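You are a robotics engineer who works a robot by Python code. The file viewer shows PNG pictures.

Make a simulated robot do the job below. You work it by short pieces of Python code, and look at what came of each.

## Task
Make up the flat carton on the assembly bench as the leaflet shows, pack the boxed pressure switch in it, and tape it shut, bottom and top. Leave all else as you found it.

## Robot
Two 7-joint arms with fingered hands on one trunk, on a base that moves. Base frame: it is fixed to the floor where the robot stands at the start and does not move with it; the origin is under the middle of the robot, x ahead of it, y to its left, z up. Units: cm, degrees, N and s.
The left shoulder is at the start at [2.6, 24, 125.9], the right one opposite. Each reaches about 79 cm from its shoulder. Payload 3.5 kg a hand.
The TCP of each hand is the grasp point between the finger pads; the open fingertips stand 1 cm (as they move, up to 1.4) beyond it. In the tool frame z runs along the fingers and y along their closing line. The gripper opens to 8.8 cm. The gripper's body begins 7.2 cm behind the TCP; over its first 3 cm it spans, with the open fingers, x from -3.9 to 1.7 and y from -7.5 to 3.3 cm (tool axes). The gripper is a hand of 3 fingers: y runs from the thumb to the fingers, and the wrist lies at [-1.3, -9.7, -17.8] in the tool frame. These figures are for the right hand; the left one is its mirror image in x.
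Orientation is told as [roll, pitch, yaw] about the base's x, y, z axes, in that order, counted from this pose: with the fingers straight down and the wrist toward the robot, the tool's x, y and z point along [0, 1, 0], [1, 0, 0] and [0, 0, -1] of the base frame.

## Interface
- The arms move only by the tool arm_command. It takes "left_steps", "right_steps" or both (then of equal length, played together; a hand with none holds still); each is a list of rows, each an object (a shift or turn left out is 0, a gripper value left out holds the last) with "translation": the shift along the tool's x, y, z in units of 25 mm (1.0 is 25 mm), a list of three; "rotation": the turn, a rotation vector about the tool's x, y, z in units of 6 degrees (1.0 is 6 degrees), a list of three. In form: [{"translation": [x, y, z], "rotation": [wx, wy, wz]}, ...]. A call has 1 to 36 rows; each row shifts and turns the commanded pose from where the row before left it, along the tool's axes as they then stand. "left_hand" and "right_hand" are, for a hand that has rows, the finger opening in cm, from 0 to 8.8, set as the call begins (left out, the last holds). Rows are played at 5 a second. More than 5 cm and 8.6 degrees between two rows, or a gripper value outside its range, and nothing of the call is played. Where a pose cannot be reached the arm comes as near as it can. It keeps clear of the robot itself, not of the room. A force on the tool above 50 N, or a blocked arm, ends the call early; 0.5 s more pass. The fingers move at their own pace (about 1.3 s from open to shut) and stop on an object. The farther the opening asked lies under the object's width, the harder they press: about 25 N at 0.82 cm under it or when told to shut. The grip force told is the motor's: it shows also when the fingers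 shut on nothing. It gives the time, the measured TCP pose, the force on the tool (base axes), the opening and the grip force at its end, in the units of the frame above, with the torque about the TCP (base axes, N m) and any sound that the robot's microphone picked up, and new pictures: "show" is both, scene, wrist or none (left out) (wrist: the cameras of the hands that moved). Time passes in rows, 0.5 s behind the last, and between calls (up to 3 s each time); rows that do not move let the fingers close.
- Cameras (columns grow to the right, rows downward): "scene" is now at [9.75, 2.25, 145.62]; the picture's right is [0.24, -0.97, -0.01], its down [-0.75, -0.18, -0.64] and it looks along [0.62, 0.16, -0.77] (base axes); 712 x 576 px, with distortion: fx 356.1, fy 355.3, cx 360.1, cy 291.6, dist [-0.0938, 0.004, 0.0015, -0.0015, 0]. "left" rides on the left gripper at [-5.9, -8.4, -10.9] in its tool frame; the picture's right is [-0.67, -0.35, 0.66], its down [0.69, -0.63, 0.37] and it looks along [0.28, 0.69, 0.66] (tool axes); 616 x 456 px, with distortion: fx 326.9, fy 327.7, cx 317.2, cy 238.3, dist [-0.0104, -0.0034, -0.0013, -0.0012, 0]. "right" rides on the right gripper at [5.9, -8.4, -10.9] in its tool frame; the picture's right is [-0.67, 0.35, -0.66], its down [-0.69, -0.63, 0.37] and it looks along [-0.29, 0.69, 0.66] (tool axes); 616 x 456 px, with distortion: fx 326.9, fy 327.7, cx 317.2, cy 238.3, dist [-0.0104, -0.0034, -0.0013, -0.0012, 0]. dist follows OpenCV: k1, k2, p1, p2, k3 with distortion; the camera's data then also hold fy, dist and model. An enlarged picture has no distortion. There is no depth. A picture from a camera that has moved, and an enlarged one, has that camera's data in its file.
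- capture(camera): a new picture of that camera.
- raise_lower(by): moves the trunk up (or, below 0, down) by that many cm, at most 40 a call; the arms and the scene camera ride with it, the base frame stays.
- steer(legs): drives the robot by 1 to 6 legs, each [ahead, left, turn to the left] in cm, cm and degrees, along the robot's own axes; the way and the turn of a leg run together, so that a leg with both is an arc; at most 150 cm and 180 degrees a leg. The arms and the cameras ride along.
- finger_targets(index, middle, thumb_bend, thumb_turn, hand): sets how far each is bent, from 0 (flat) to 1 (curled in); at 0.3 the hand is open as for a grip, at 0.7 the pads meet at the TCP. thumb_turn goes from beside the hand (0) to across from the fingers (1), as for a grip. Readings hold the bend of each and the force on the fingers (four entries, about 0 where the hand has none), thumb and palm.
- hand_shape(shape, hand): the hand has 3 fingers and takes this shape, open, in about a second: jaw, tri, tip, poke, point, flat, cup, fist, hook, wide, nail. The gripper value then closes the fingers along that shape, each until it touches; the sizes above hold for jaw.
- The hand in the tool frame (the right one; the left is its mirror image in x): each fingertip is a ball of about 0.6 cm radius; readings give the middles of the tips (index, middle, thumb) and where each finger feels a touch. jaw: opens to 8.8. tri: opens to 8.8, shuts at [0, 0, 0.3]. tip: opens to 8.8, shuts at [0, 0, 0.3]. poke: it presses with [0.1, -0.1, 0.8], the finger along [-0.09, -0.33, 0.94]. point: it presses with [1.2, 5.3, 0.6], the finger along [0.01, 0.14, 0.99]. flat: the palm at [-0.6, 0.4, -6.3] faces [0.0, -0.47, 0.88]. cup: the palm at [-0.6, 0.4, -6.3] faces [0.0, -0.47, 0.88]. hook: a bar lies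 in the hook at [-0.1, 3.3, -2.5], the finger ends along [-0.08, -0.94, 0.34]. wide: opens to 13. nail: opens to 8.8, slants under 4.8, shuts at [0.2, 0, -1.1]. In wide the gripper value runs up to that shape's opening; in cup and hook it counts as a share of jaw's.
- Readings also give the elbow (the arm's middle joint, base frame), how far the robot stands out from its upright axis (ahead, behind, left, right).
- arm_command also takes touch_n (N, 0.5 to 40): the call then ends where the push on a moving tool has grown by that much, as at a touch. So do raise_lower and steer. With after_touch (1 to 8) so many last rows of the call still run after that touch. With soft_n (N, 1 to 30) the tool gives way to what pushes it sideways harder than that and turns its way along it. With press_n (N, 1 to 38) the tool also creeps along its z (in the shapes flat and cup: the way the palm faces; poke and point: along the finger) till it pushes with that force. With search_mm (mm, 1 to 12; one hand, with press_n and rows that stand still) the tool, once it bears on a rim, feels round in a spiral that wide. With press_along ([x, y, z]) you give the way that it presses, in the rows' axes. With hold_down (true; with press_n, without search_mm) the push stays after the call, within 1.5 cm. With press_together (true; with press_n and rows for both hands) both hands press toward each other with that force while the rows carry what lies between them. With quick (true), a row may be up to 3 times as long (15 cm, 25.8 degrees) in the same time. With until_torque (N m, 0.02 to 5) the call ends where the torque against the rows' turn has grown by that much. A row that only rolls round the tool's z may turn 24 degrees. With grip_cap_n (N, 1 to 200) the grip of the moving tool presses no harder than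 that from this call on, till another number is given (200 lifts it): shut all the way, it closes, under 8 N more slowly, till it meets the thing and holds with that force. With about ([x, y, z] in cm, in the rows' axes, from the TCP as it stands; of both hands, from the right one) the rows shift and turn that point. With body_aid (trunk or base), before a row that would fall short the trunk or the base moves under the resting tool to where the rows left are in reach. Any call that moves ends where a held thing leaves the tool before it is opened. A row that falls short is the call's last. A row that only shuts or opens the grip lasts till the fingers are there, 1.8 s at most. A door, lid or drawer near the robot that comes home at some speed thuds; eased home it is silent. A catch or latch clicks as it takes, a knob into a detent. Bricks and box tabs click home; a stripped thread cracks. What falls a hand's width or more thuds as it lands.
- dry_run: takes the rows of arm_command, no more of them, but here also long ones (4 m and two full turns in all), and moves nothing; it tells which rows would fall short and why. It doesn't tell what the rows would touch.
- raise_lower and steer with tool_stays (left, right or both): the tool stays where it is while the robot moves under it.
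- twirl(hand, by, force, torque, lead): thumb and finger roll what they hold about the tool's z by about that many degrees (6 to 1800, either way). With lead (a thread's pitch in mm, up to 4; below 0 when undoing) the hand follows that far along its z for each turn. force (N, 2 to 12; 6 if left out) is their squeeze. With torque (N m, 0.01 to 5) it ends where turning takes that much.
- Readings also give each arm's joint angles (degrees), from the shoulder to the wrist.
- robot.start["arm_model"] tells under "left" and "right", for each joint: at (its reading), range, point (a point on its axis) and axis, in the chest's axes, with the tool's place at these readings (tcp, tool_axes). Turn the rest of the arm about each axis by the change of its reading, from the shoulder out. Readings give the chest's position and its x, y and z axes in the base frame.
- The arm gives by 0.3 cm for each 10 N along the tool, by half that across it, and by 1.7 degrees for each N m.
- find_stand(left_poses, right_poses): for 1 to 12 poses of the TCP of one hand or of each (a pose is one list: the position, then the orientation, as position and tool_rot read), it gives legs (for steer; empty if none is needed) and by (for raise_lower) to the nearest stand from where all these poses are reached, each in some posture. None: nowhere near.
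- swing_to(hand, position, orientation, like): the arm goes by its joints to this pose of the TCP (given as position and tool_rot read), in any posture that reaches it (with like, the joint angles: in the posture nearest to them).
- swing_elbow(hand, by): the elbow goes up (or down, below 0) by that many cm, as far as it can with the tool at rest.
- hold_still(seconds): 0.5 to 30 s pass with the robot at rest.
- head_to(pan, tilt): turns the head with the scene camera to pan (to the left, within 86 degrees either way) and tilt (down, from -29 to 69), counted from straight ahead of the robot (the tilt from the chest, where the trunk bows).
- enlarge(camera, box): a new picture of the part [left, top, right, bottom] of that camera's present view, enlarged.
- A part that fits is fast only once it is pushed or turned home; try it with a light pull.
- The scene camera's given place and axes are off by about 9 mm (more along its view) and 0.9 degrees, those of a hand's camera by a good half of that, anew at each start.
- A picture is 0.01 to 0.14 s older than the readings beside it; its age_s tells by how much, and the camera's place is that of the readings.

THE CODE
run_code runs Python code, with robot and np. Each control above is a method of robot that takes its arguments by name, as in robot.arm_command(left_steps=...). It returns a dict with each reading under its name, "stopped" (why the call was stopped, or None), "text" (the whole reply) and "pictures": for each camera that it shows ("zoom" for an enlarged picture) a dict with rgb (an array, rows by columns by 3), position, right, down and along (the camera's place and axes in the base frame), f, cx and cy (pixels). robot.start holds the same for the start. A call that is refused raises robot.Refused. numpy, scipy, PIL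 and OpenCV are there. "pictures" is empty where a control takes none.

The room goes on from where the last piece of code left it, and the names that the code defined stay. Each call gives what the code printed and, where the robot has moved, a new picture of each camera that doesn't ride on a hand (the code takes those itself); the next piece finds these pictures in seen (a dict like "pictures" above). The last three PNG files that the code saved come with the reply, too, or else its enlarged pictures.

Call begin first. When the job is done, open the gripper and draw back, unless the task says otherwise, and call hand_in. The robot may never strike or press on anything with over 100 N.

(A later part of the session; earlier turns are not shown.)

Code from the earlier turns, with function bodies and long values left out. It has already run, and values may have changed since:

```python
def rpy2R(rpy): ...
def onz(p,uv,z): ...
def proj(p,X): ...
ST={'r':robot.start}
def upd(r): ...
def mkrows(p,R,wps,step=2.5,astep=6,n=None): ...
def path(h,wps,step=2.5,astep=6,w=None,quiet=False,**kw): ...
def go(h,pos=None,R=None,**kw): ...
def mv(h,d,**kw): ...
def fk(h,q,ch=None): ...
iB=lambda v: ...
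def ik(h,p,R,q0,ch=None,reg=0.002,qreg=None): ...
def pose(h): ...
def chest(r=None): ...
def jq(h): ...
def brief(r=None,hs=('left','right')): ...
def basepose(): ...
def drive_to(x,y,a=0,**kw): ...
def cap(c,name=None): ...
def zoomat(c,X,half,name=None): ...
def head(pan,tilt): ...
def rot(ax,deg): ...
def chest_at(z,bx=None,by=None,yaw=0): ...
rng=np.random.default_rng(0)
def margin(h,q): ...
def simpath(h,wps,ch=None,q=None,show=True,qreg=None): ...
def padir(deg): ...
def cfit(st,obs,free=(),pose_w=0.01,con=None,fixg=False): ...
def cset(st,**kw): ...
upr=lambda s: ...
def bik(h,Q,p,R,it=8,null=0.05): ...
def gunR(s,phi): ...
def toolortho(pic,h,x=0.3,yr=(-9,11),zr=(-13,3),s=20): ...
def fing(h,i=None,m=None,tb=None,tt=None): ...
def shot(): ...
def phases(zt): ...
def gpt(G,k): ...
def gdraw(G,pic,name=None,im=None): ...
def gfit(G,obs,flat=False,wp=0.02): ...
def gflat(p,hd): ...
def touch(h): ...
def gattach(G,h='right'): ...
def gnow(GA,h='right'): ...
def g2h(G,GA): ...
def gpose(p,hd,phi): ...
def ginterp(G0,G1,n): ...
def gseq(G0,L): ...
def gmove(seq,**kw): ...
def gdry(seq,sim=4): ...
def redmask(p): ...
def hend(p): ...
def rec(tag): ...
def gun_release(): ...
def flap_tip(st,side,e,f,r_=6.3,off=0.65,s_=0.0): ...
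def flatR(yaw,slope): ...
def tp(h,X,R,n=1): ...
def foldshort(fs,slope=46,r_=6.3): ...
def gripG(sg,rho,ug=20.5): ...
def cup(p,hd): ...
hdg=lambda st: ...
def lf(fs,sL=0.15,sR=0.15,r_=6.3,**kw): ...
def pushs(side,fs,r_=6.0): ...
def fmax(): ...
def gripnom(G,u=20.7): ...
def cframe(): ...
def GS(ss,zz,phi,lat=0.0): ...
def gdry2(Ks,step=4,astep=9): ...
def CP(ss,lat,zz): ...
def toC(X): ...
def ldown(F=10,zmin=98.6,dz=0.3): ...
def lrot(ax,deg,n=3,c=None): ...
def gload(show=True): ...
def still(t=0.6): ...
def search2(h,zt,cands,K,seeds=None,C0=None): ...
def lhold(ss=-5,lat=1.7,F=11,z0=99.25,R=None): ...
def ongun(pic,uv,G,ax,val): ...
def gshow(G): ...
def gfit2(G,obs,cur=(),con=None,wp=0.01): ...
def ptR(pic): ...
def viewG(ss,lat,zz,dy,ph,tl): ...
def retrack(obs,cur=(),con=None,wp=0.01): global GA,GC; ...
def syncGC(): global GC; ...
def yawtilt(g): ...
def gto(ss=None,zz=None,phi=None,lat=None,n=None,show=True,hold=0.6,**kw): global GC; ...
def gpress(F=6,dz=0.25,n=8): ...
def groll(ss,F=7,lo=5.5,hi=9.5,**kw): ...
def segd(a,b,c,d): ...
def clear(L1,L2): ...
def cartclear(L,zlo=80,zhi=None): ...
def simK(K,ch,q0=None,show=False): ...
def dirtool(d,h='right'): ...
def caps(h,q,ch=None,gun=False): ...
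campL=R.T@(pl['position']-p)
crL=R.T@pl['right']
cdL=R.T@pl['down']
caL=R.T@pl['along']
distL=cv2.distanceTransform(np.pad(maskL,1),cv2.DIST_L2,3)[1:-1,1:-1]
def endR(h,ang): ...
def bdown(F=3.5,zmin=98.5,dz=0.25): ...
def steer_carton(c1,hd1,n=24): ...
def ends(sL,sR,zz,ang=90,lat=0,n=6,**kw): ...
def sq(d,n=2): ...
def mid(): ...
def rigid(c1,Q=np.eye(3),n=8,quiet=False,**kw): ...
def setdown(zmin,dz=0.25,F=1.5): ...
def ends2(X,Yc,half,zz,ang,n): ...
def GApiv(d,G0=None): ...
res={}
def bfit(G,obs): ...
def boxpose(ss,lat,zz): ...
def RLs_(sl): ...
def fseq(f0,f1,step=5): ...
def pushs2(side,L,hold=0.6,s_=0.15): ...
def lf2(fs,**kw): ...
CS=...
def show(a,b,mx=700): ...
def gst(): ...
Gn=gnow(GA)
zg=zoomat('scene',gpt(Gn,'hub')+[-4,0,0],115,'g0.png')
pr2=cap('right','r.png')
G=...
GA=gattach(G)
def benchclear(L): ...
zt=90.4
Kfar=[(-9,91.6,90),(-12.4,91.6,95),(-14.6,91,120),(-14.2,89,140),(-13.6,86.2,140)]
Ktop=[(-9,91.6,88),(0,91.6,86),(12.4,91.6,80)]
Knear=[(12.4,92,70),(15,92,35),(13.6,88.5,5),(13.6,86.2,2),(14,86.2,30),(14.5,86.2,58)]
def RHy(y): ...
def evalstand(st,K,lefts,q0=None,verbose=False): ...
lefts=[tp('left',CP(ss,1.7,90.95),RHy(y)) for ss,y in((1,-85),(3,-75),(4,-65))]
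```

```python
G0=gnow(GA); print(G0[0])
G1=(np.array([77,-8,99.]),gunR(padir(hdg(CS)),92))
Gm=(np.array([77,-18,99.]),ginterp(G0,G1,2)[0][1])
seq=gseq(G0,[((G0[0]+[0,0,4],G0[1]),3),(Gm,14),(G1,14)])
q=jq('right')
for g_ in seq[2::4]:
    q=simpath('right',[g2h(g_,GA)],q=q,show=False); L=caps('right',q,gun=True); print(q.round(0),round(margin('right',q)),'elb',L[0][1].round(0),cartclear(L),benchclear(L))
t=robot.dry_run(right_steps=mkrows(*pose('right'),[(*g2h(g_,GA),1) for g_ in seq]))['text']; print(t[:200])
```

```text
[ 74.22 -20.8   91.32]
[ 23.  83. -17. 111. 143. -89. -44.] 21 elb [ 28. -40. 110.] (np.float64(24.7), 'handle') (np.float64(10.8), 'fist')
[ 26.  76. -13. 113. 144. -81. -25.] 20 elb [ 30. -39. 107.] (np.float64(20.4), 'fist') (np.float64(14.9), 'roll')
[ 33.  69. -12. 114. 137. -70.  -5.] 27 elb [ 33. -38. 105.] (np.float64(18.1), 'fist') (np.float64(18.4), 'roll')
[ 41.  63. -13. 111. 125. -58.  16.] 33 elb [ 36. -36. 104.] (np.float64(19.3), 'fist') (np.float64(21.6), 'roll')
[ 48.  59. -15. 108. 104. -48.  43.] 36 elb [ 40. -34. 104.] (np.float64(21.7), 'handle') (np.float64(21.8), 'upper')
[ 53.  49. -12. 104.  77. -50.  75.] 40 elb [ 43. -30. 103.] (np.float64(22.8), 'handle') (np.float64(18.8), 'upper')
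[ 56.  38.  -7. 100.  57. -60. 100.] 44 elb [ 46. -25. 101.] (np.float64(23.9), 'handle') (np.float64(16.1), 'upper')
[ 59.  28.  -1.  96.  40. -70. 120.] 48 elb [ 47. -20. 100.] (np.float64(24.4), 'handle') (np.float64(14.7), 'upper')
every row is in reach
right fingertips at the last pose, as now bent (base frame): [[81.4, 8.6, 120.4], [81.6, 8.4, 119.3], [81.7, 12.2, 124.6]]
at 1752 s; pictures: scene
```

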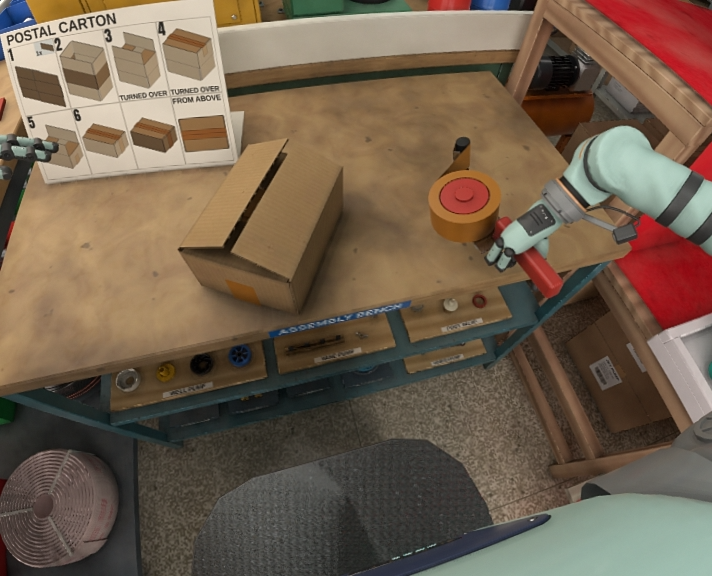

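```python
gmove(seq); gst()
mv('left',[-3,-8,0],quiet=True)
drive_to(17,7,0,tool_stays='both'); brief()
r=upd(robot.steer(legs=[[0,0,22-basepose()[1]]],tool_stays='both')); print(basepose(),r['stopped'])
drive_to(19,6.5,basepose()[1],tool_stays='both')
upd(robot.raise_lower(by=115-chest()[0][2],tool_stays='both')); brief(); print(chest()[0])
head(-18,38)
```

```text
t=1758.3 stopped=None
 right: p=[ 84.39  -5.77 119.67] rpy=[ 85.   2. -42.] F=[-0.4 -0.3 -5.2] M=[ 0.22 -0.2   0.02] w=3.96 g=29.2 ff=[7.8, 13.9, 0.0, 0.0, 8.8, 28.5] j=[ 63  51 -25  97  40 -57 145] elb=[ 46. -29. 107.]
  > stops so far: 3, the hardest at 52 N
['right_touch: [[0.27, -0.91, -3.75], [-0.83, -0.52, -3.69], [1.52, -1.31, -6.39]]'] [0.91, 0.9, 0.34, 0.63] [[0.27, -0.88, -3.49], [-0.91, -0.54, -3.39], [4.61, -2.61, -0.38]]
   ff [7.8, 14.1, 0.0, 0.0, 8.8, 28.4] [275.  85.] F [ 1. -0. -5.] M [ 0.19 -0.21 -0.02]
base (array([17.55,  6.99]), 0.09999999999999964) None
t=1763.5 stopped=None
 left: p=[ 61.87  35.01 105.47] rpy=[  0.1  -3.1 -69.8] F=[-0.2 -0.8  0.5] M=[-0.01 -0.02 -0.02] w=0.0 g=0.0 ff=[0.0, 0.0, 0.1, 0.0, 0.1, 0.0] j=[ 48  87 -22 109 143 -84 -11] elb=[ 35.  59. 116.]
 right: p=[ 84.64  -5.71 119.86] rpy=[ 84.3   2.5 -42.1] F=[-0.3 -0.4 -4.4] M=[ 0.16 -0.2   0.  ] w=3.96 g=29.2 ff=[7.7, 13.9, 0.0, 0.1, 8.8, 28.0] j=[ 65  44 -26 103  37 -70 152] elb=[ 49. -31. 106.]
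  > stops so far: 3, the hardest at 52 N
(array([17.44,  6.72]), 21.5) None
base (array([19.16,  6.29]), 22.1) None
t=1769.7 stopped=None
 left: p=[ 61.99  34.75 105.34] rpy=[ -0.1  -3.1 -69.7] F=[ 0.4 -0.2 -0.5] M=[-0.01 -0.02 -0.02] w=0.0 g=0.1 ff=[0.1, 0.0, 0.1, 0.0, 0.0, 0.0] j=[ 76  52 -41  92 136 -96  -9] elb=[ 34.  56. 113.]
 right: p=[ 84.59  -6.2  119.78] rpy=[ 84.1   2.7 -42. ] F=[-0.4 -0.5 -4.4] M=[ 0.2  -0.18 -0.02] w=3.96 g=28.8 ff=[7.7, 13.6, 0.0, 0.0, 8.6, 27.3] j=[ 30  69   4 125  44 -78 162] elb=[ 53. -35. 106.]
  > stops so far: 3, the hardest at 52 N
[ 20.44   7.06 114.82]
at 1771 s; pictures: scene
```

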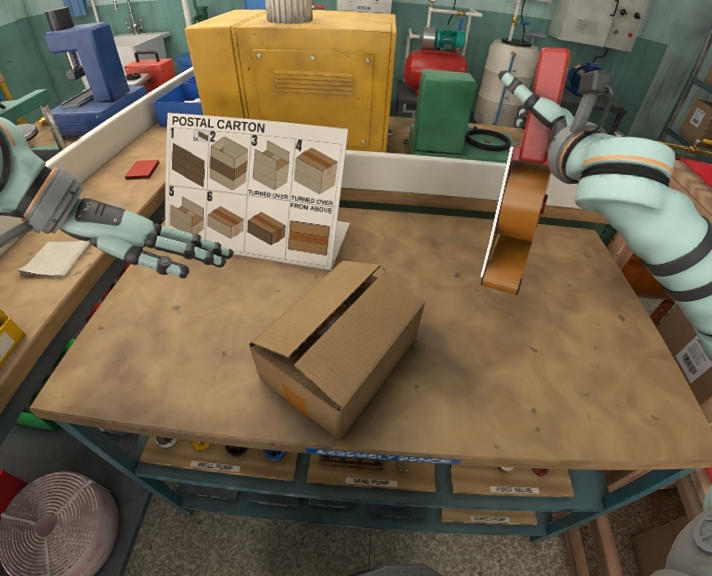

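```python
path('right',[(pose('right')[0]+[0,6,0],None)],quiet=True)
upd(robot.swing_elbow(hand='right',by=-5)); brief(hs=('right',))
fing('right',1,1); gst()
for k in range(3):
    fing('right',None,None,1,0.6); gst()
    if ST['r']['right_bend'][2]>0.7: break
cap('right','r.png')
```

```text
t=1772.8 stopped=None
 right: p=[ 84.63   0.04 119.7 ] rpy=[ 84.    2.4 -41.9] F=[-0.7  0.  -3.7] M=[ 0.2  -0.21  0.01] w=3.96 g=28.2 ff=[7.9, 13.5, 0.0, 0.1, 8.3, 26.9] j=[ 42  34   8 125  36 -96 142] elb=[ 57. -19.  96.]
  > stops so far: 3, the hardest at 52 N
{'index': 1, 'middle': 1} -> [0.92, 0.92, 0.34, 0.64] [[0.41, -1.1, -3.56], [-0.83, -0.86, -3.6], [4.28, -2.46, -0.35]] [14.6, 14.2, 0.0, 0.0, 13.4, 30.1]
['right_touch: [[0.43, -0.99, -3.94], [-0.83, -0.82, -3.88], [1.55, -1.5, -5.91]]'] [0.92, 0.92, 0.33, 0.64] [[0.41, -1.1, -3.56], [-0.83, -0.86, -3.6], [4.41, -2.61, -0.39]]
   ff [14.2, 14.2, 0.0, 0.0, 13.4, 30.9] [273.  93.] F [ 0.3 -0.3 -4.8] M [ 0.2  -0.22  0.  ]
{'thumb_bend': 1, 'thumb_turn': 0.6} -> [0.93, 0.92, 0.39, 0.63] [[0.27, -1.14, -3.68], [-0.81, -0.87, -3.67], [4.5, -3.21, -0.86]] [14.4, 15.7, 0.0, 0.0, 0.0, 32.0]
['right_touch: [[0.38, -1.09, -3.98], [-0.83, -0.8, -4.02], -]'] [0.93, 0.92, 0.4, 0.61] [[0.27, -1.14, -3.68], [-0.81, -0.87, -3.67], [4.56, -3.15, -1.02]]
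   ff [14.3, 15.8, 0.0, 0.0, 0.1, 32.0] [271.  90.] F [ 0.   0.6 -4.9] M [ 0.23 -0.22 -0.04]
{'thumb_bend': 1, 'thumb_turn': 0.6} -> [0.92, 0.92, 0.71, 0.67] [[0.3, -1.21, -3.72], [-0.89, -0.89, -3.68], [3.73, 0.2, -1.02]] [11.9, 13.6, 0.0, 0.0, 50.7, 72.9]
['right_touch: [[0.37, -0.98, -3.89], [-0.76, -0.79, -3.95], [2.29, -1.76, -4.14]]'] [0.92, 0.92, 0.73, 0.68] [[0.3, -1.21, -3.72], [-0.89, -0.81, -3.59], [3.51, 0.16, -1.11]]
   ff [11.9, 13.5, 0.0, 0.1, 52.8, 74.3] [278.  94.] F [ 0.3 -0.6 -4.5] M [ 0.19 -0.21  0.  ]
at 1779 s; pictures: scene, r.png
```

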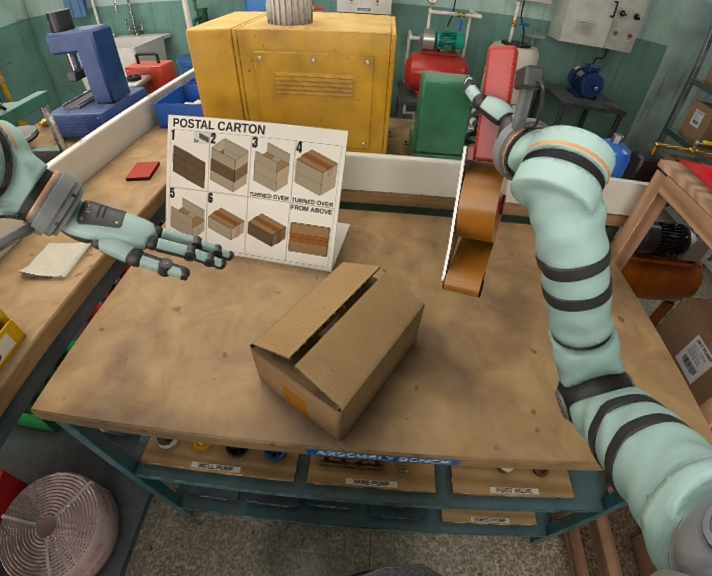

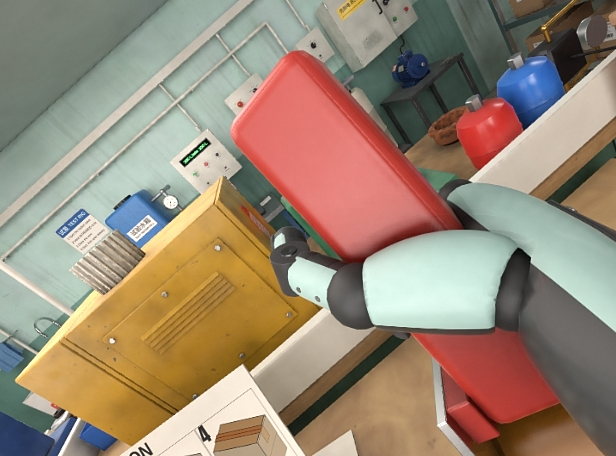

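```python
still(3); print(ST['r']['right_finger forces'],ST['r']['right_bend'])
if ST['r']['right_finger forces'][5]>66:
    fing('right',None,None,0.71,None); gst()
brief(hs=('right',))
```

```text
[11.9, 13.5, 0.0, 0.0, 52.7, 74.2] [0.92, 0.92, 0.73, 0.68]
{'thumb_bend': 0.71} -> [0.92, 0.92, 0.4, 0.61] [[0.39, -1.13, -3.67], [-0.89, -0.91, -3.68], [4.27, -0.69, -0.95]] [12.9, 15.5, 0.0, 0.0, 22.3, 51.2]
['right_touch: [[0.45, -0.99, -3.88], [-0.83, -0.85, -3.87], [1.73, -1.57, -5.75]]'] [0.92, 0.92, 0.4, 0.61] [[0.39, -1.13, -3.67], [-0.89, -0.91, -3.68], [4.27, -0.69, -0.95]]
   ff [13.0, 15.7, 0.1, 0.0, 22.5, 51.4] [278.  90.] F [-0.  -0.7 -4.4] M [ 0.17 -0.26  0.02]
t=1783.9 stopped=None
 right: p=[ 84.63   0.03 119.71] rpy=[ 84.2   2.5 -42. ] F=[-0.  -0.7 -4.4] M=[ 0.17 -0.26  0.02] w=3.4 g=51.3 ff=[13.0, 15.7, 0.1, 0.0, 22.5, 51.4] j=[ 42  35   8 125  36 -96 142] elb=[ 57. -19.  96.]
  > stops so far: 3, the hardest at 52 N
at 1784 s; pictures: scene
```

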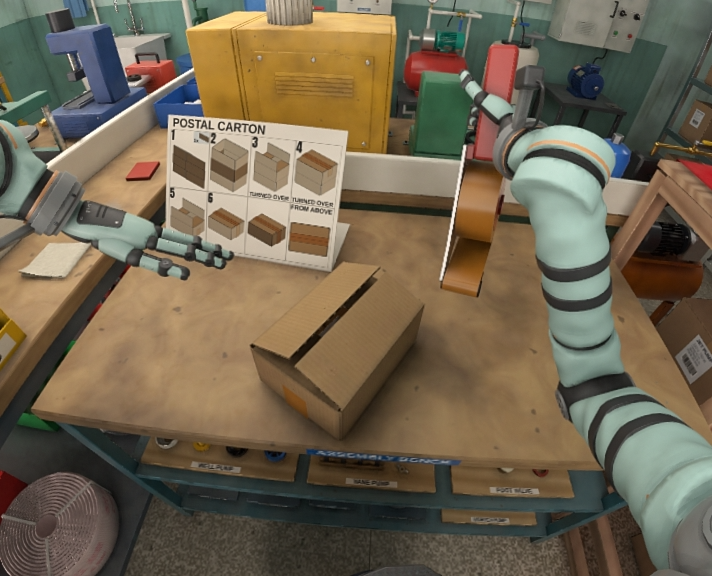

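```python
seq=gseq(gnow(GA),[(GS(-13,98.5,92,0),10)])
gmove(seq); still(1)
go('left',[60,34,102],rpy2R([0,-15,-58]),quiet=True)
print(cartclear(caps('right',jq('right'),gun=True)),clear(caps('right',jq('right'),gun=True),caps('left',jq('left'))))
Gn=gnow(GA); z3=zoomat('scene',gpt(Gn,'hub')+[0,0,-1],95,'j3.png'); zl=zoomat('left',gpt(Gn,'hub')+[0,0,-2],95,'l.png'); z=zoomat('scene',CP(0,0,87),105,'j1.png')
pr2=cap('right'); print(hend(pr2),ptR(pr2))
```

```text
t=1786.5 stopped=None
 right: p=[ 89.45   9.07 119.33] rpy=[ 83.9   2.7 -42.1] F=[ 0.4  0.6 -4.4] M=[ 0.21 -0.25  0.03] w=3.4 g=50.6 ff=[13.4, 15.6, 0.0, 0.0, 22.2, 50.7] j=[ 54  28  -4 107  22 -88 143] elb=[ 59. -13.  99.]
  > stops so far: 3, the hardest at 52 N
(np.float64(15.6), 'fore') (np.float64(21.9), 'fore', 'fingers')
[278.12  90.94] [389.78 426.12]
at 1789 s; pictures: scene, j3.png, l.png, j1.png
```

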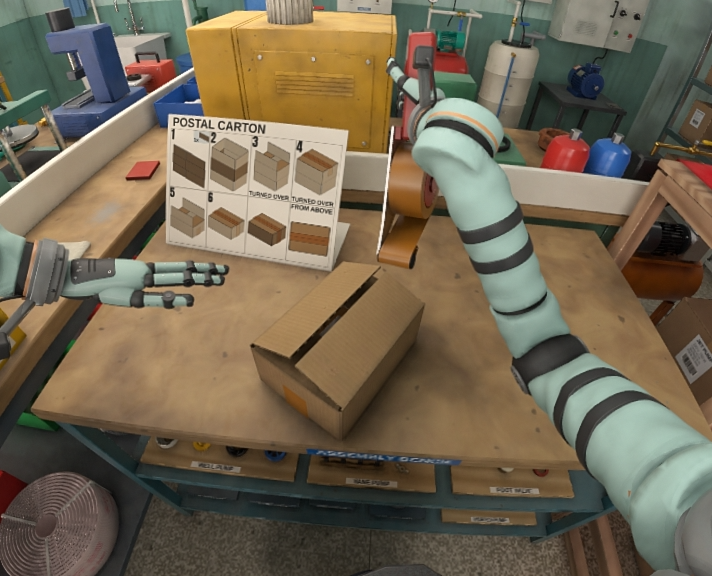

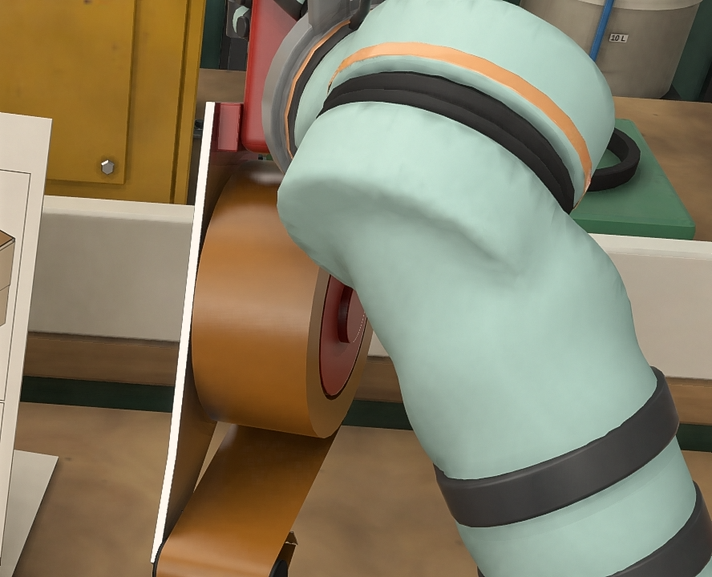

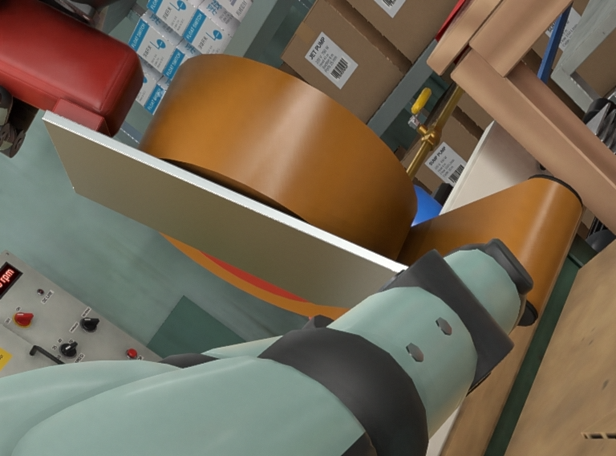

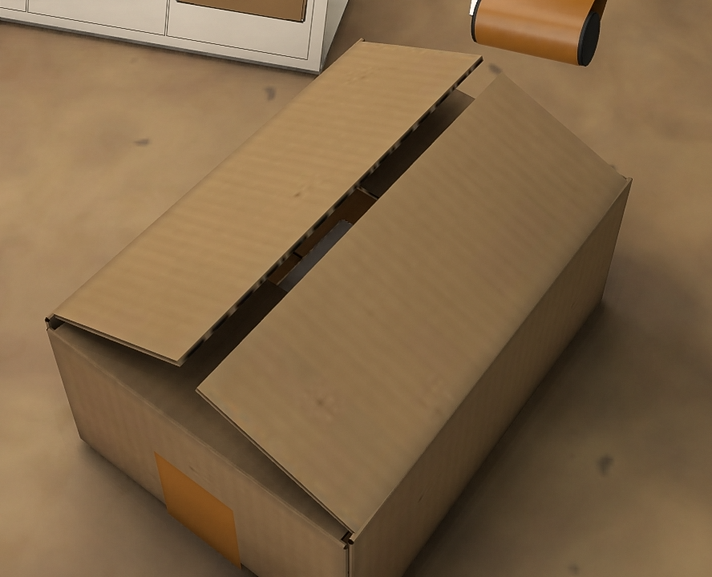

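```python
obs=[(z,(48,320),('B-',1,1,0)),(z,(362,40),('B-',1,-1,0)),(z,(351,538),('B+',1,1,0)),(z,(631,179),('B+',1,-1,0)),(z,(181,364),('B-',1,1,1)),(z,(482,58),('B-',1,-1,1)),(z,(198,389),('B+',1,1,1)),(z,(502,73),('B+',1,-1,1)),(z,(81,437),('B-',-1,1,0)),(z,(602,300),('B+',-1,-1,0))]
old=CS['p'].copy()
CS=cfit(cset(CS,f={('B+',1):70,('B-',1):70}),obs,free=[('B+',1),('B-',1)],con=lambda s:list(upr(s))+[(s['p'][2]-85.25)*3]); print(hdg(CS),CS['p']-old)
G=gfit2(Gn,[(z3,(357,313),'hub'),(z3,(210,102),'pt'),(z3,(156,560),'pb'),(z,(590,39),'roller'),(zl,(43,118),'pto'),(zl,(76,192),'plateo'),(pr2,hend(pr2),'heR')],[(z3,(325,436),'rp'),(z3,(308,380),'rp'),(z3,(192,350),'rm')],wp=0.003)
GA=gattach(G); print(GA); gdraw(G,z3,'j3.png'); gdraw(G,zl,'l.png'); gdraw(G,pr2,'r.png'); print(proj(pr2,gpt(G,'ptR')))
```

```text
p [71.   13.67 85.24] axes [[-0.859, 0.511, 0.003], [-0.511, -0.859, 0.0], [0.002, -0.001, 1.0]] skew 1.5 {('B+', 1): np.float64(68.2), ('B-', 1): np.float64(69.0)} res [0.07 0.26 0.18 0.16 0.15 0.06 0.06 0.1  0.12 0.3 ]
149.23703250812812 [-0.1  -0.12  0.05]
res [ 0.   -0.09  0.29  0.18 -0.17  0.13  0.02  0.05 -0.07  0.09 -0.04  0.08
 -0.21 -0.14  0.01  0.06 -0.13] d [-0.2  -0.21 -0.1   0.44 15.14  6.83]
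roller [ -8.43   3.57 100.21] phi 104.9 axis yaw 8.2 tilt 6.4
(array([-20.53,  -7.1 ,  -8.79]), array([[-0.2 ,  0.98,  0.02],
       [ 0.93,  0.18,  0.33],
       [ 0.32,  0.09, -0.94]]))
[[432.66 416.37]]
at 1789 s; pictures: j3.png, l.png, r.png
```

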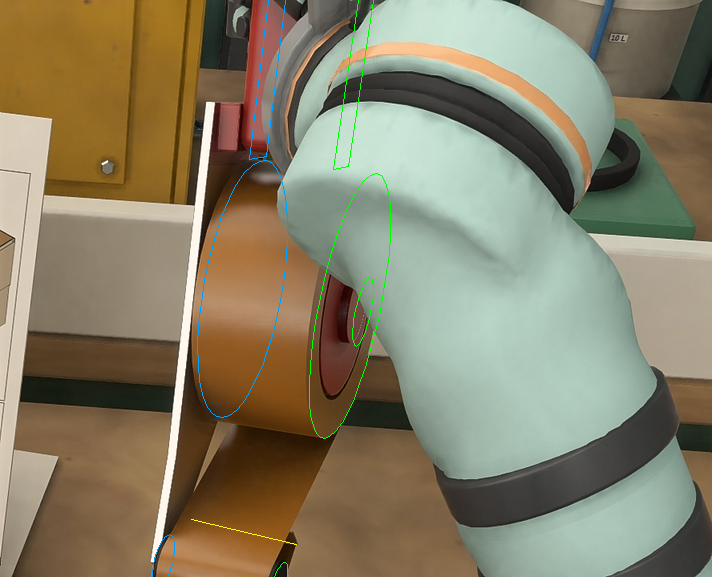

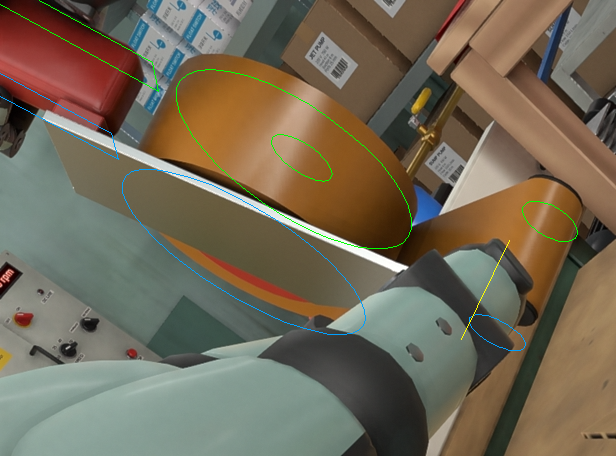

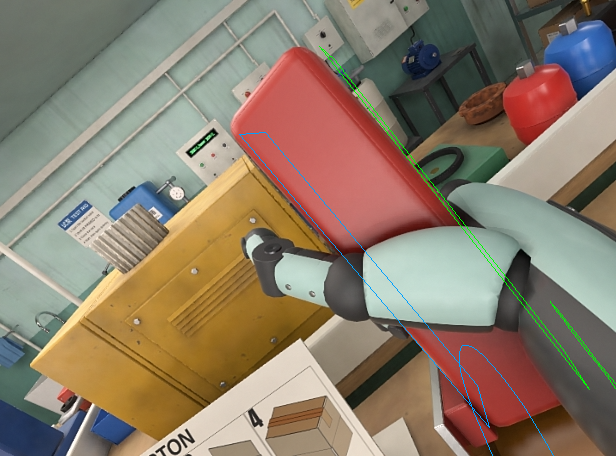

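```python
seq=gseq(gnow(GA),[(GS(-11,97.5,90,0),8)])
gmove(seq,quiet=True); still(1)
go('left',[62,36,101],rpy2R([0,-8,-72]),quiet=True)
Gn=gnow(GA); z3=zoomat('scene',gpt(Gn,'hub')+[0,0,-3],95,'j3.png'); zl=zoomat('left',gpt(Gn,'hub')+[0,0,-3],100,'l.png'); pr2=cap('right','r.png'); print(hend(pr2)); brief()
```

```text
[279.03  93.42]
t=1793.4 stopped=None
 left: p=[ 62.07  35.98 100.91] rpy=[  0.1  -7.8 -72.3] F=[-0.4  1.2 -0.1] M=[-0.01  0.01 -0.02] w=0.0 g=0.1 ff=[0.1, 0.0, 0.0, 0.1, 0.0, 0.0] j=[ 68  51 -38  90 136 -93 -19] elb=[ 33.  56. 109.]
 right: p=[ 87.85   9.88 119.61] rpy=[ 95.1 -10.3 -50.3] F=[-0.2 -0.1 -4.3] M=[ 0.17 -0.12  0.01] w=3.4 g=49.8 ff=[12.9, 15.5, 0.0, 0.0, 20.5, 50.6] j=[ 49  25 -11 109  -9 -75 149] elb=[ 58. -13.  96.]
  > stops so far: 3, the hardest at 52 N
at 1793 s; pictures: scene, j3.png, l.png, r.png
```

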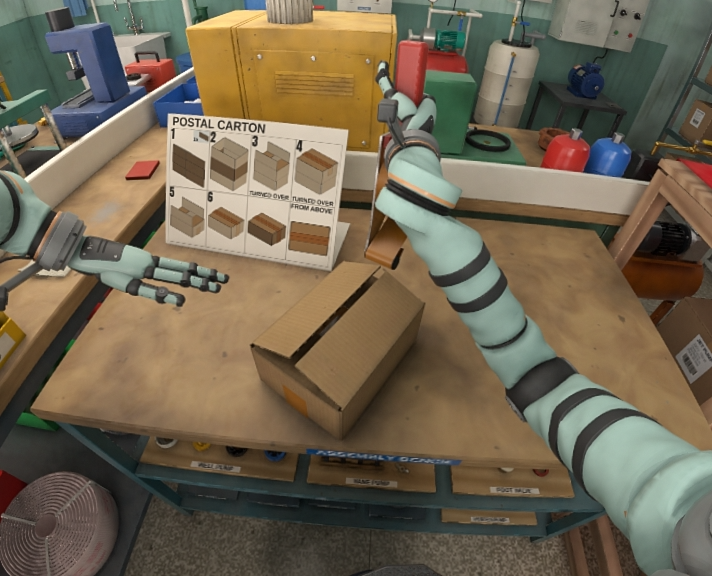

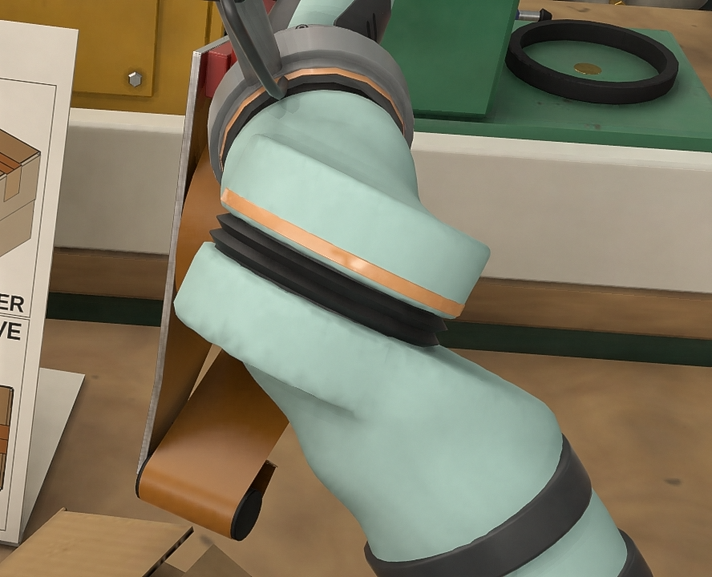

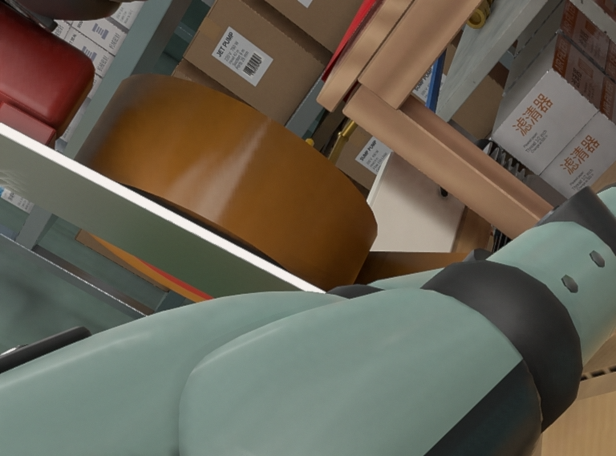

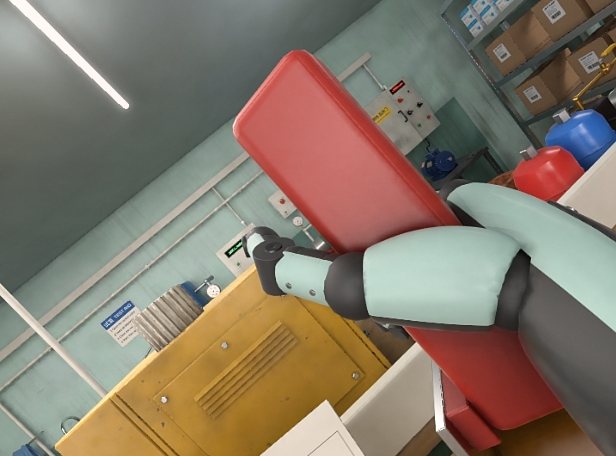

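```python
def viewL(Ps,center,spread=(6,6,5),rpy0=(0,-10,-55),rs=(20,20,25),N=4000,minclear=6,want=None):
    best=[]; Lr=caps('right',jq('right'),gun=True); Ps=np.array(Ps)
    for k in range(N):
        p_=np.array(center)+rng.uniform(-1,1,3)*spread; e_=np.array(rpy0)+rng.uniform(-1,1,3)*rs; R_=rpy2R(e_)
        d=(Ps-(p_+R_@campL))@R_; dz=d@caL
        if dz.min()<10: continue
        u=317+327*(d@crL)/dz; v=238+327*(d@cdL)/dz
        if u.min()<0 or u.max()>615 or v.min()<0 or v.max()>455: continue
        m=distL[v.astype(int),u.astype(int)].min()
        sc=min(m,45)-0.3*np.abs(e_-rpy0).sum()/3-(want(p_+R_@campL) if want else 0); best.append((sc,m,p_,e_))
    best.sort(key=lambda x:-x[0])
    for sc,m,p_,e_ in best[:40]:
        q,e=ik('left',p_,rpy2R(e_),jq('left')); L=caps('left',q)
        if e<0.1 and margin('left',q)>15 and q[3]>30 and clear(L,Lr)[0]>minclear and cartclear(L,zhi=zt+3)[0]>3 and benchclear(L)[0]>4:
            print(round(m),p_,e_,q.round(0),'cam',toC(p_+rpy2R(e_)@campL).round(0)); return p_,rpy2R(e_)
Ps=[gpt(Gn,k) for k in('roller','rollerb','pto','plateo','pk','pb')]
wv=viewL(Ps,[68,34,104],spread=(8,6,6))
go('left',*wv,quiet=True)
zl=zoomat('left',gpt(Gn,[3,9,-3]),125,'l.png'); gdraw(Gn,zl,'d.png')
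```

```text
48 [ 70.23  39.33 109.46] [  1.76 -26.67 -45.27] [ 67.  51. -29.  85. 120. -69. -12.] cam [ 27. -19. 115.]
at 1795 s; pictures: scene, l.png, d.png
```

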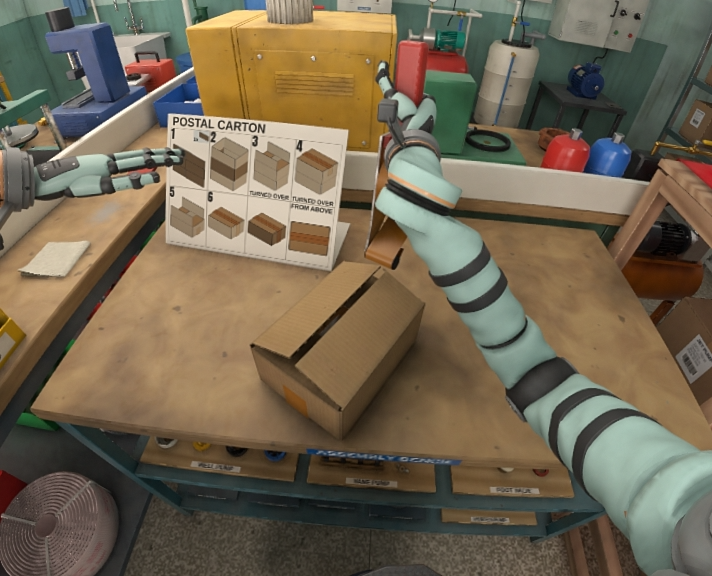

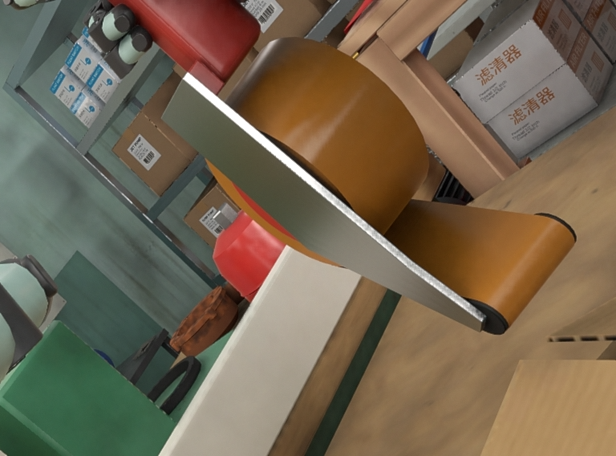

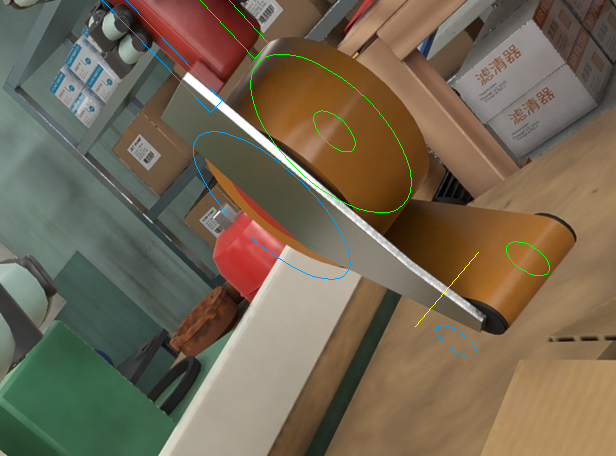

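```python
G=gfit2(Gn,[(zl,(183,79),'pto'),(zl,(162,117),'plateo'),(zl,(483,317),'rollerb'),(zl,(553,229),'roller'),(z3,(247,515),'roller'),(z3,(196,53),'pt'),(z3,(141,466),'pb'),(pr2,hend(pr2),'heR')],[(zl,(295,38),'rp'),(zl,(380,80),'rp'),(zl,(427,150),'rp'),(zl,(250,215),'rm')],wp=0.002)
GA=gattach(G); print(GA); gdraw(G,z3,'j3.png'); gdraw(G,zl,'l.png'); gdraw(G,pr2,'r.png'); print(proj(pr2,gpt(G,'ptR')),proj(zl,gpt(G,'pk')))
```

```text
res [-0.17 -0.11  0.17  0.03 -0.15  0.16  0.06  0.01  0.15  0.22  0.37 -0.13
 -0.11  0.53 -0.35 -0.18  0.04  0.19  0.18  0.02] d [-0.15  0.05  0.36  0.41  5.18 -1.96]
roller [-9.23  0.82 98.17] phi 94.6 axis yaw -1.9 tilt 2.4
(array([-19.44,  -8.44, -10.01]), array([[-0.27,  0.96,  0.07],
       [ 0.92,  0.24,  0.3 ],
       [ 0.28,  0.15, -0.95]]))
[[432.48 413.25]] [[316.09 252.79]]
at 1795 s; pictures: j3.png, l.png, r.png
```

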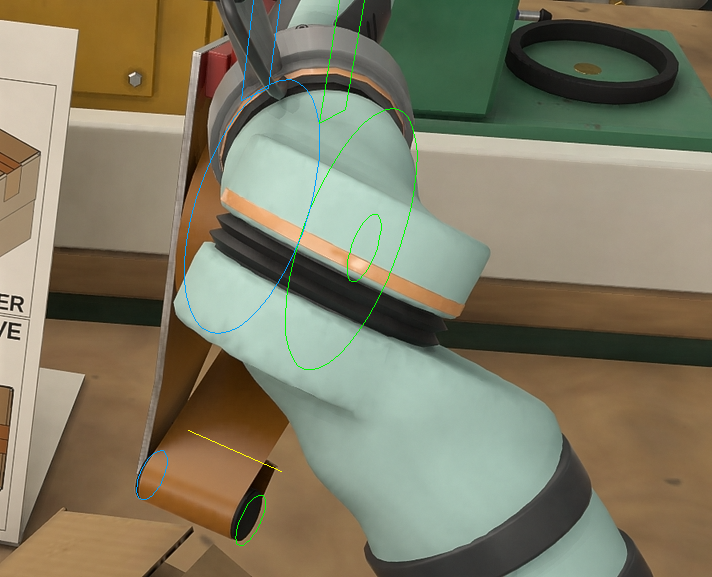

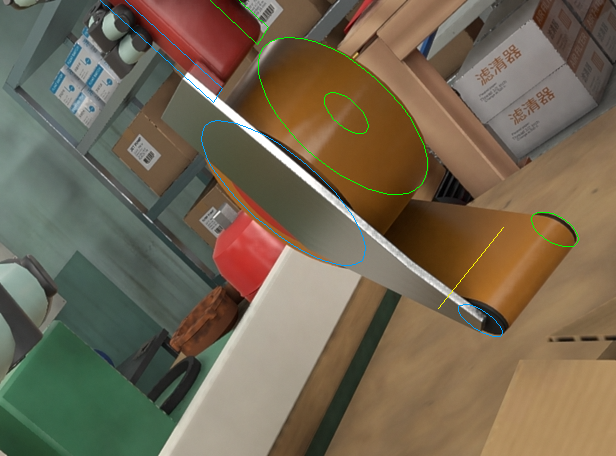

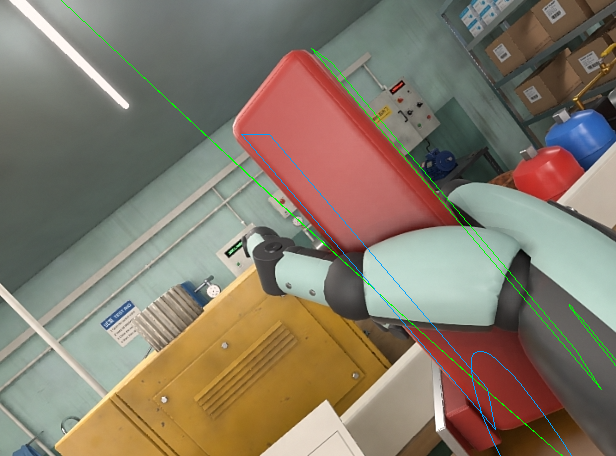

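```python
m,cc,out=simK(Kfar,chest(),show=True); print([(benchclear(caps('right',q)[:4]),fk('right',q)[2][3].round(0)) for q in out])
RH=RHy(-85)
w=tp('left',CP(1,1.7,90.95),RH); ql,e=ik('left',w[0],w[1],jq('left')); print(ql.round(0),e,[clear(caps('right',q,gun=True),caps('left',ql)) for q in out])
gmove(gseq(gnow(GA),[(GS(-11,97.5,90,0),4)]),quiet=True)
lhold(ss=1.5,F=9,z0=90.95)
brief(); z=zoomat('scene',CP(0,0,88),110,'j1.png')
```

```text
(-9, 91.6, 90) [ 39.  21. -14. 108. -27. -61. 154.] (np.float64(8.6), 'fore') 0.0
(-12.4, 91.6, 95) [ 41.  21.  -7. 101. -21. -55. 149.] (np.float64(9.1), 'fore') 0.0
(-14.6, 91, 120) [ 48.  24.   4.  83.   4. -57. 145.] (np.float64(10.1), 'fore') 0.0
(-14.2, 89, 140) [ 51.  24.   8.  66.  19. -57. 143.] (np.float64(8.7), 'fore') 0.0
(-13.6, 86.2, 140) [ 49.  23.   8.  66.  17. -53. 143.] (np.float64(6.7), 'fore') 0.0
[((np.float64(5.4), 'upper'), array([ 54., -14.,  92.])), ((np.float64(6.1), 'upper'), array([ 55., -13.,  93.])), ((np.float64(9.1), 'upper'), array([ 57., -13.,  96.])), ((np.float64(10.8), 'upper'), array([ 59., -13.,  97.])), ((np.float64(9.6), 'upper'), array([ 58., -13.,  96.]))]
[ 60.  18. -39.  62. 125. -85. -51.] 0.0012389538039344363 [(np.float64(9.9), 'fore', 'fingers'), (np.float64(11.2), 'fore', 'fingers'), (np.float64(15.0), 'fore', 'fingers'), (np.float64(16.1), 'fore', 'fingers'), (np.float64(14.9), 'fore', 'fingers')]
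[[3.28, 1.92, 91.32], [1.22, 1.63, 91.29], [7.51, 0.29, 91.52]] [ 0.47 -0.71  4.3 ]
[ 1.21  1.59 91.12] [-0.75 -1.68  4.9 ] [1.5, 1.2, 0.1, 0.0, 2.3, 0.0]
[ 1.09  1.54 90.82] [ 0.78 -0.16  7.2 ] [2.5, 2.1, 0.0, 0.1, 2.4, 0.0]
[ 1.18  1.66 90.9 ] [1.69 0.78 8.8 ] [3.4, 3.7, 0.1, 0.0, 2.7, 0.0]
t=1806.5 stopped=None
 left: p=[67.67 20.36 85.69] rpy=[  2.3 -23.1 -85.2] F=[1.7 0.8 8.8] M=[-0.6   0.13  0.11] w=0.02 g=0.2 ff=[3.4, 3.7, 0.1, 0.0, 2.7, 0.0] j=[ 59  18 -39  63 126 -84 -52] elb=[39. 43. 99.]
 right: p=[ 87.82  10.05 119.67] rpy=[ 98.7 -13.4 -49.3] F=[ 0.2  0.2 -4.5] M=[ 0.18 -0.09  0.02] w=3.4 g=49.9 ff=[12.9, 15.4, 0.0, 0.0, 20.3, 50.2] j=[ 47  24 -10 108 -16 -66 148] elb=[ 57. -13.  95.]
  > stops so far: 3, the hardest at 52 N
at 1806 s; pictures: scene, j1.png
```

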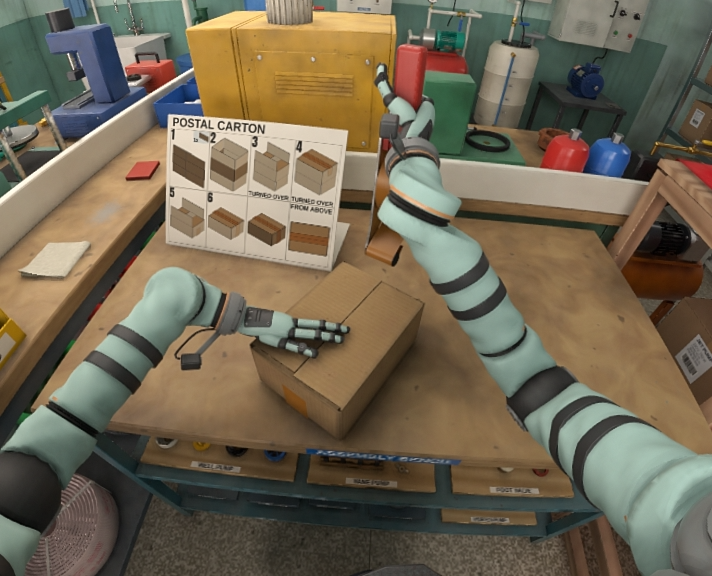

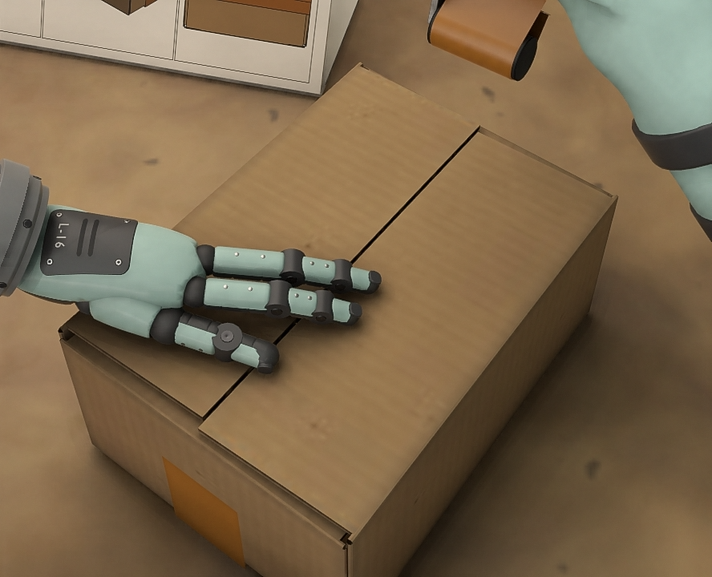

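```python
gmove(gseq(gnow(GA),[(GS(-10.3,93.2,88,0),6)]),quiet=True); GC=[-10.3,93.2,88,0.0]; still(1); gload()
print(iB(ST['r']['right_elbow']),cartclear(caps('right',jq('right'),gun=True)),benchclear(caps('right',jq('right'))))
for zz in (92.5,92.1,91.8,91.5,91.2,90.9):
    f=gto(zz=zz)
    if f[2]>3: break
z2=zoomat('scene',CP(-10,0,92),42,'j2.png'); gdraw(gnow(GA),z2,'d.png')
```

```text
roller [-10.41   0.04  93.36] phi 87.7 Fr [-0.3 -0.3  1.3] F [ 0.2 -0.6  1.3] M [ 0.01  0.01 -0.01] | L [-2.8  0.5 11.7] ff [12.8, 15.4, 0.0, 0.0, 20.0, 49.9]  []
[ 54.18 -13.07  92.58] (np.float64(9.6), 'fore') (np.float64(5.9), 'upper')
roller [-10.32   0.01  92.54] phi 87.7 Fr [-0.  -0.   0.4] F [ 0.6 -1.1  0.2] M [0.04 0.   0.02] | L [-1.7  1.5 12.3] ff [12.9, 15.3, 0.0, 0.0, 20.1, 49.8]  []
      j [ 40.  21. -12. 107. -28. -58. 151.] elbow [ 1. 32. 92.]
roller [-10.28   0.    92.19] phi 87.7 Fr [-0.   0.2  0.2] F [-0.4  1.   0.3] M [ 0.05 -0.   -0.01] | L [-1.4  1.1 12.9] ff [12.9, 15.4, 0.0, 0.0, 20.1, 49.8]  []
      j [ 40.  21. -12. 107. -29. -58. 151.] elbow [ 1. 32. 92.]
roller [-10.27  -0.03  91.9 ] phi 87.9 Fr [-0.2  0.1  1.1] F [-0.7  0.2  1. ] M [ 0.07 -0.02  0.04] | L [-1.7  1.1 12.1] ff [13.0, 15.4, 0.1, 0.0, 20.0, 49.9]  []
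      j [ 39.  20. -13. 107. -30. -57. 151.] elbow [ 1. 32. 92.]
  > ['heard: rip']
roller [-10.2    0.07  91.68] phi 88.0 Fr [-0.7 -0.5  7.7] F [-1.   0.1  7.8] M [ 0.33 -0.21  0.03] | L [-1.5  0.5 11.4] ff [13.0, 15.6, 0.0, 0.0, 19.4, 50.0]  []
      j [ 39.  18. -10. 107. -30. -55. 147.] elbow [ 3. 32. 91.]
at 1816 s; pictures: scene, j2.png, d.png
```

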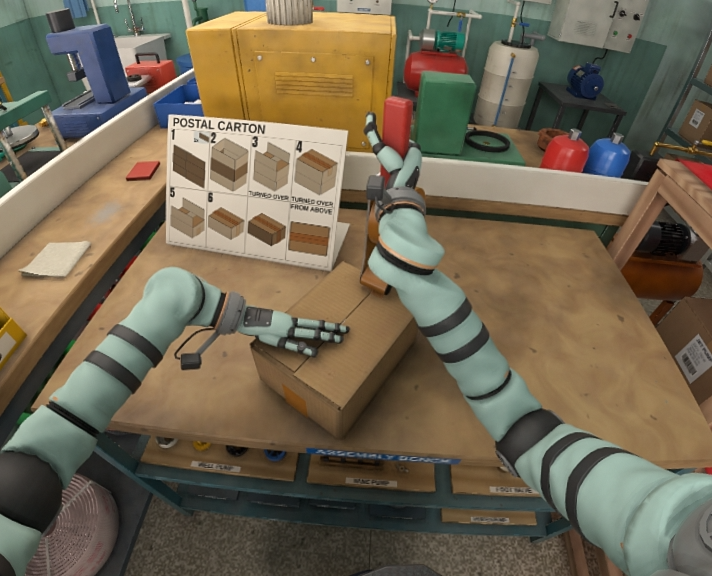

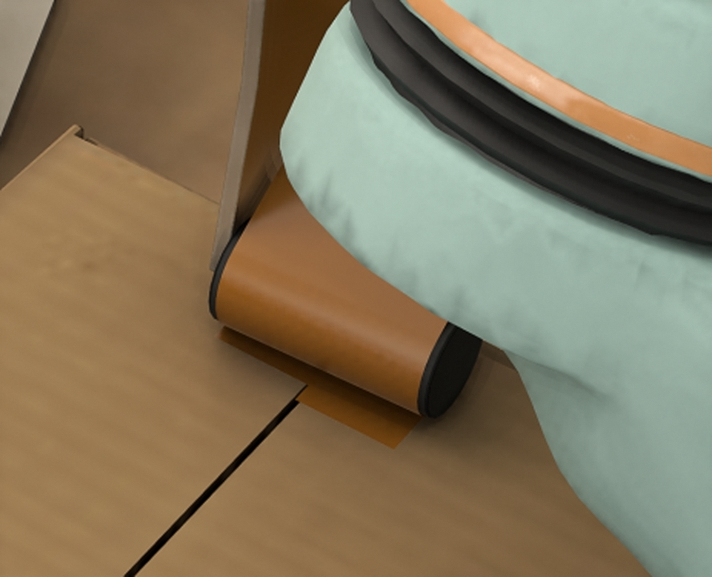

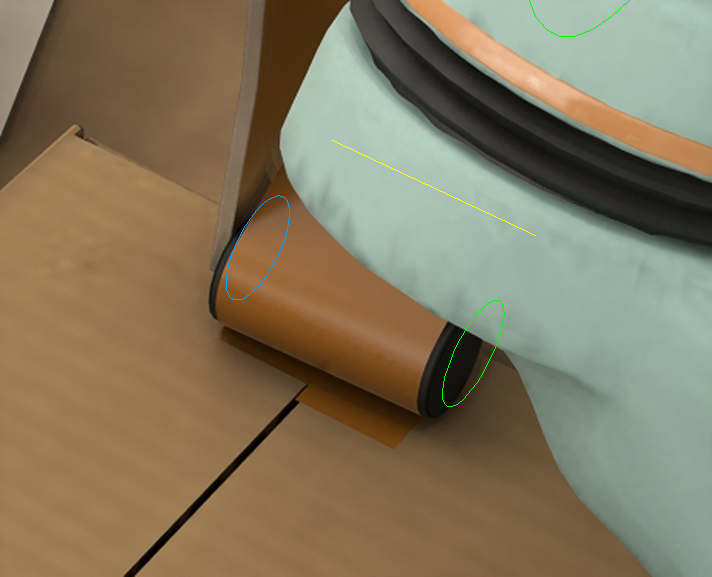

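```python
print([toC(onz(z2,uv,90.45))[:2].round(2).tolist() for uv in ((220,337),(397,448),(299,397),(306,386),(78,128))])
print(toC(onz(z2,(450,369),91.65))-[0,2.7,0],toC(onz(z2,(238,272),91.65))+[0,2.6,0])
G=retrack([(z2,(450,369),'roller'),(z2,(238,270),'rollerb')],[(z2,(255,2),'edge')],con=lambda g:[(g[0][2]-91.62)*2,(yawtilt(g)[0])*0.1,yawtilt(g)[1]*0.1],wp=0.02); print(GC)
gdraw(gnow(GA),z2,'d.png')
for ss in (-10.4,-11.2,-11.8): groll(ss,lat=0)
z2=zoomat('scene',CP(-10,0,92),42,'j2.png')
```

```text
[[-8.54, -2.31], [-8.06, 2.39], [-8.07, -0.01], [-8.42, -0.07], [-12.14, -8.64]]
[-9.56 -0.1  91.65] [-9.33  0.14 91.65]
res [ 0.05 -0.04  0.03 -0.26  0.41  0.04  0.02  0.84 -0.18  0.37 -0.12  0.04] d [ 0.84 -0.53 -0.15  2.35  3.85 -1.2 ]
roller [-9.54 -0.01 91.8 ] phi 92.5 axis yaw -1.2 tilt 0.4
[np.float64(-9.53720009012599), np.float64(91.80473163283568), np.float64(92.48880477791384), np.float64(-0.0052758631782529285)]
roller [-10.4    0.03  91.88] phi 92.4 Fr [0.2 0.1 2. ] F [0.3 0.2 2. ] M [ 0.13 -0.14 -0.03] | L [-2.4  1.4 12.6] ff [13.0, 15.1, 0.0, 0.0, 19.5, 48.9]  []
      j [ 39.  18. -10. 106. -30. -53. 148.] elbow [ 2. 32. 92.]
roller [-11.19  -0.06  91.6 ] phi 92.7 Fr [ 0.2 -0.5  4.1] F [ 0.9 -0.7  4.2] M [ 0.13 -0.25 -0.05] | L [-1.3  0.1 11.1] ff [13.4, 15.5, 0.0, 0.0, 19.1, 48.4]  []
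      j [ 39.  19.  -9. 104. -30. -52. 148.] elbow [ 2. 32. 91.]
roller [-12.02  -0.12  91.32] phi 92.3 Fr [-0.3  0.2  1.2] F [0.1 1.2 1.5] M [0.09 0.02 0.03] | L [-1.9  1.5 12.2] ff [12.8, 13.9, 0.1, 0.0, 11.1, 27.3]  []
      j [ 39.  19.  -8. 104. -31. -50. 149.] elbow [ 2. 32. 92.]
at 1830 s; pictures: scene, r.png, d.png, j2.png
```

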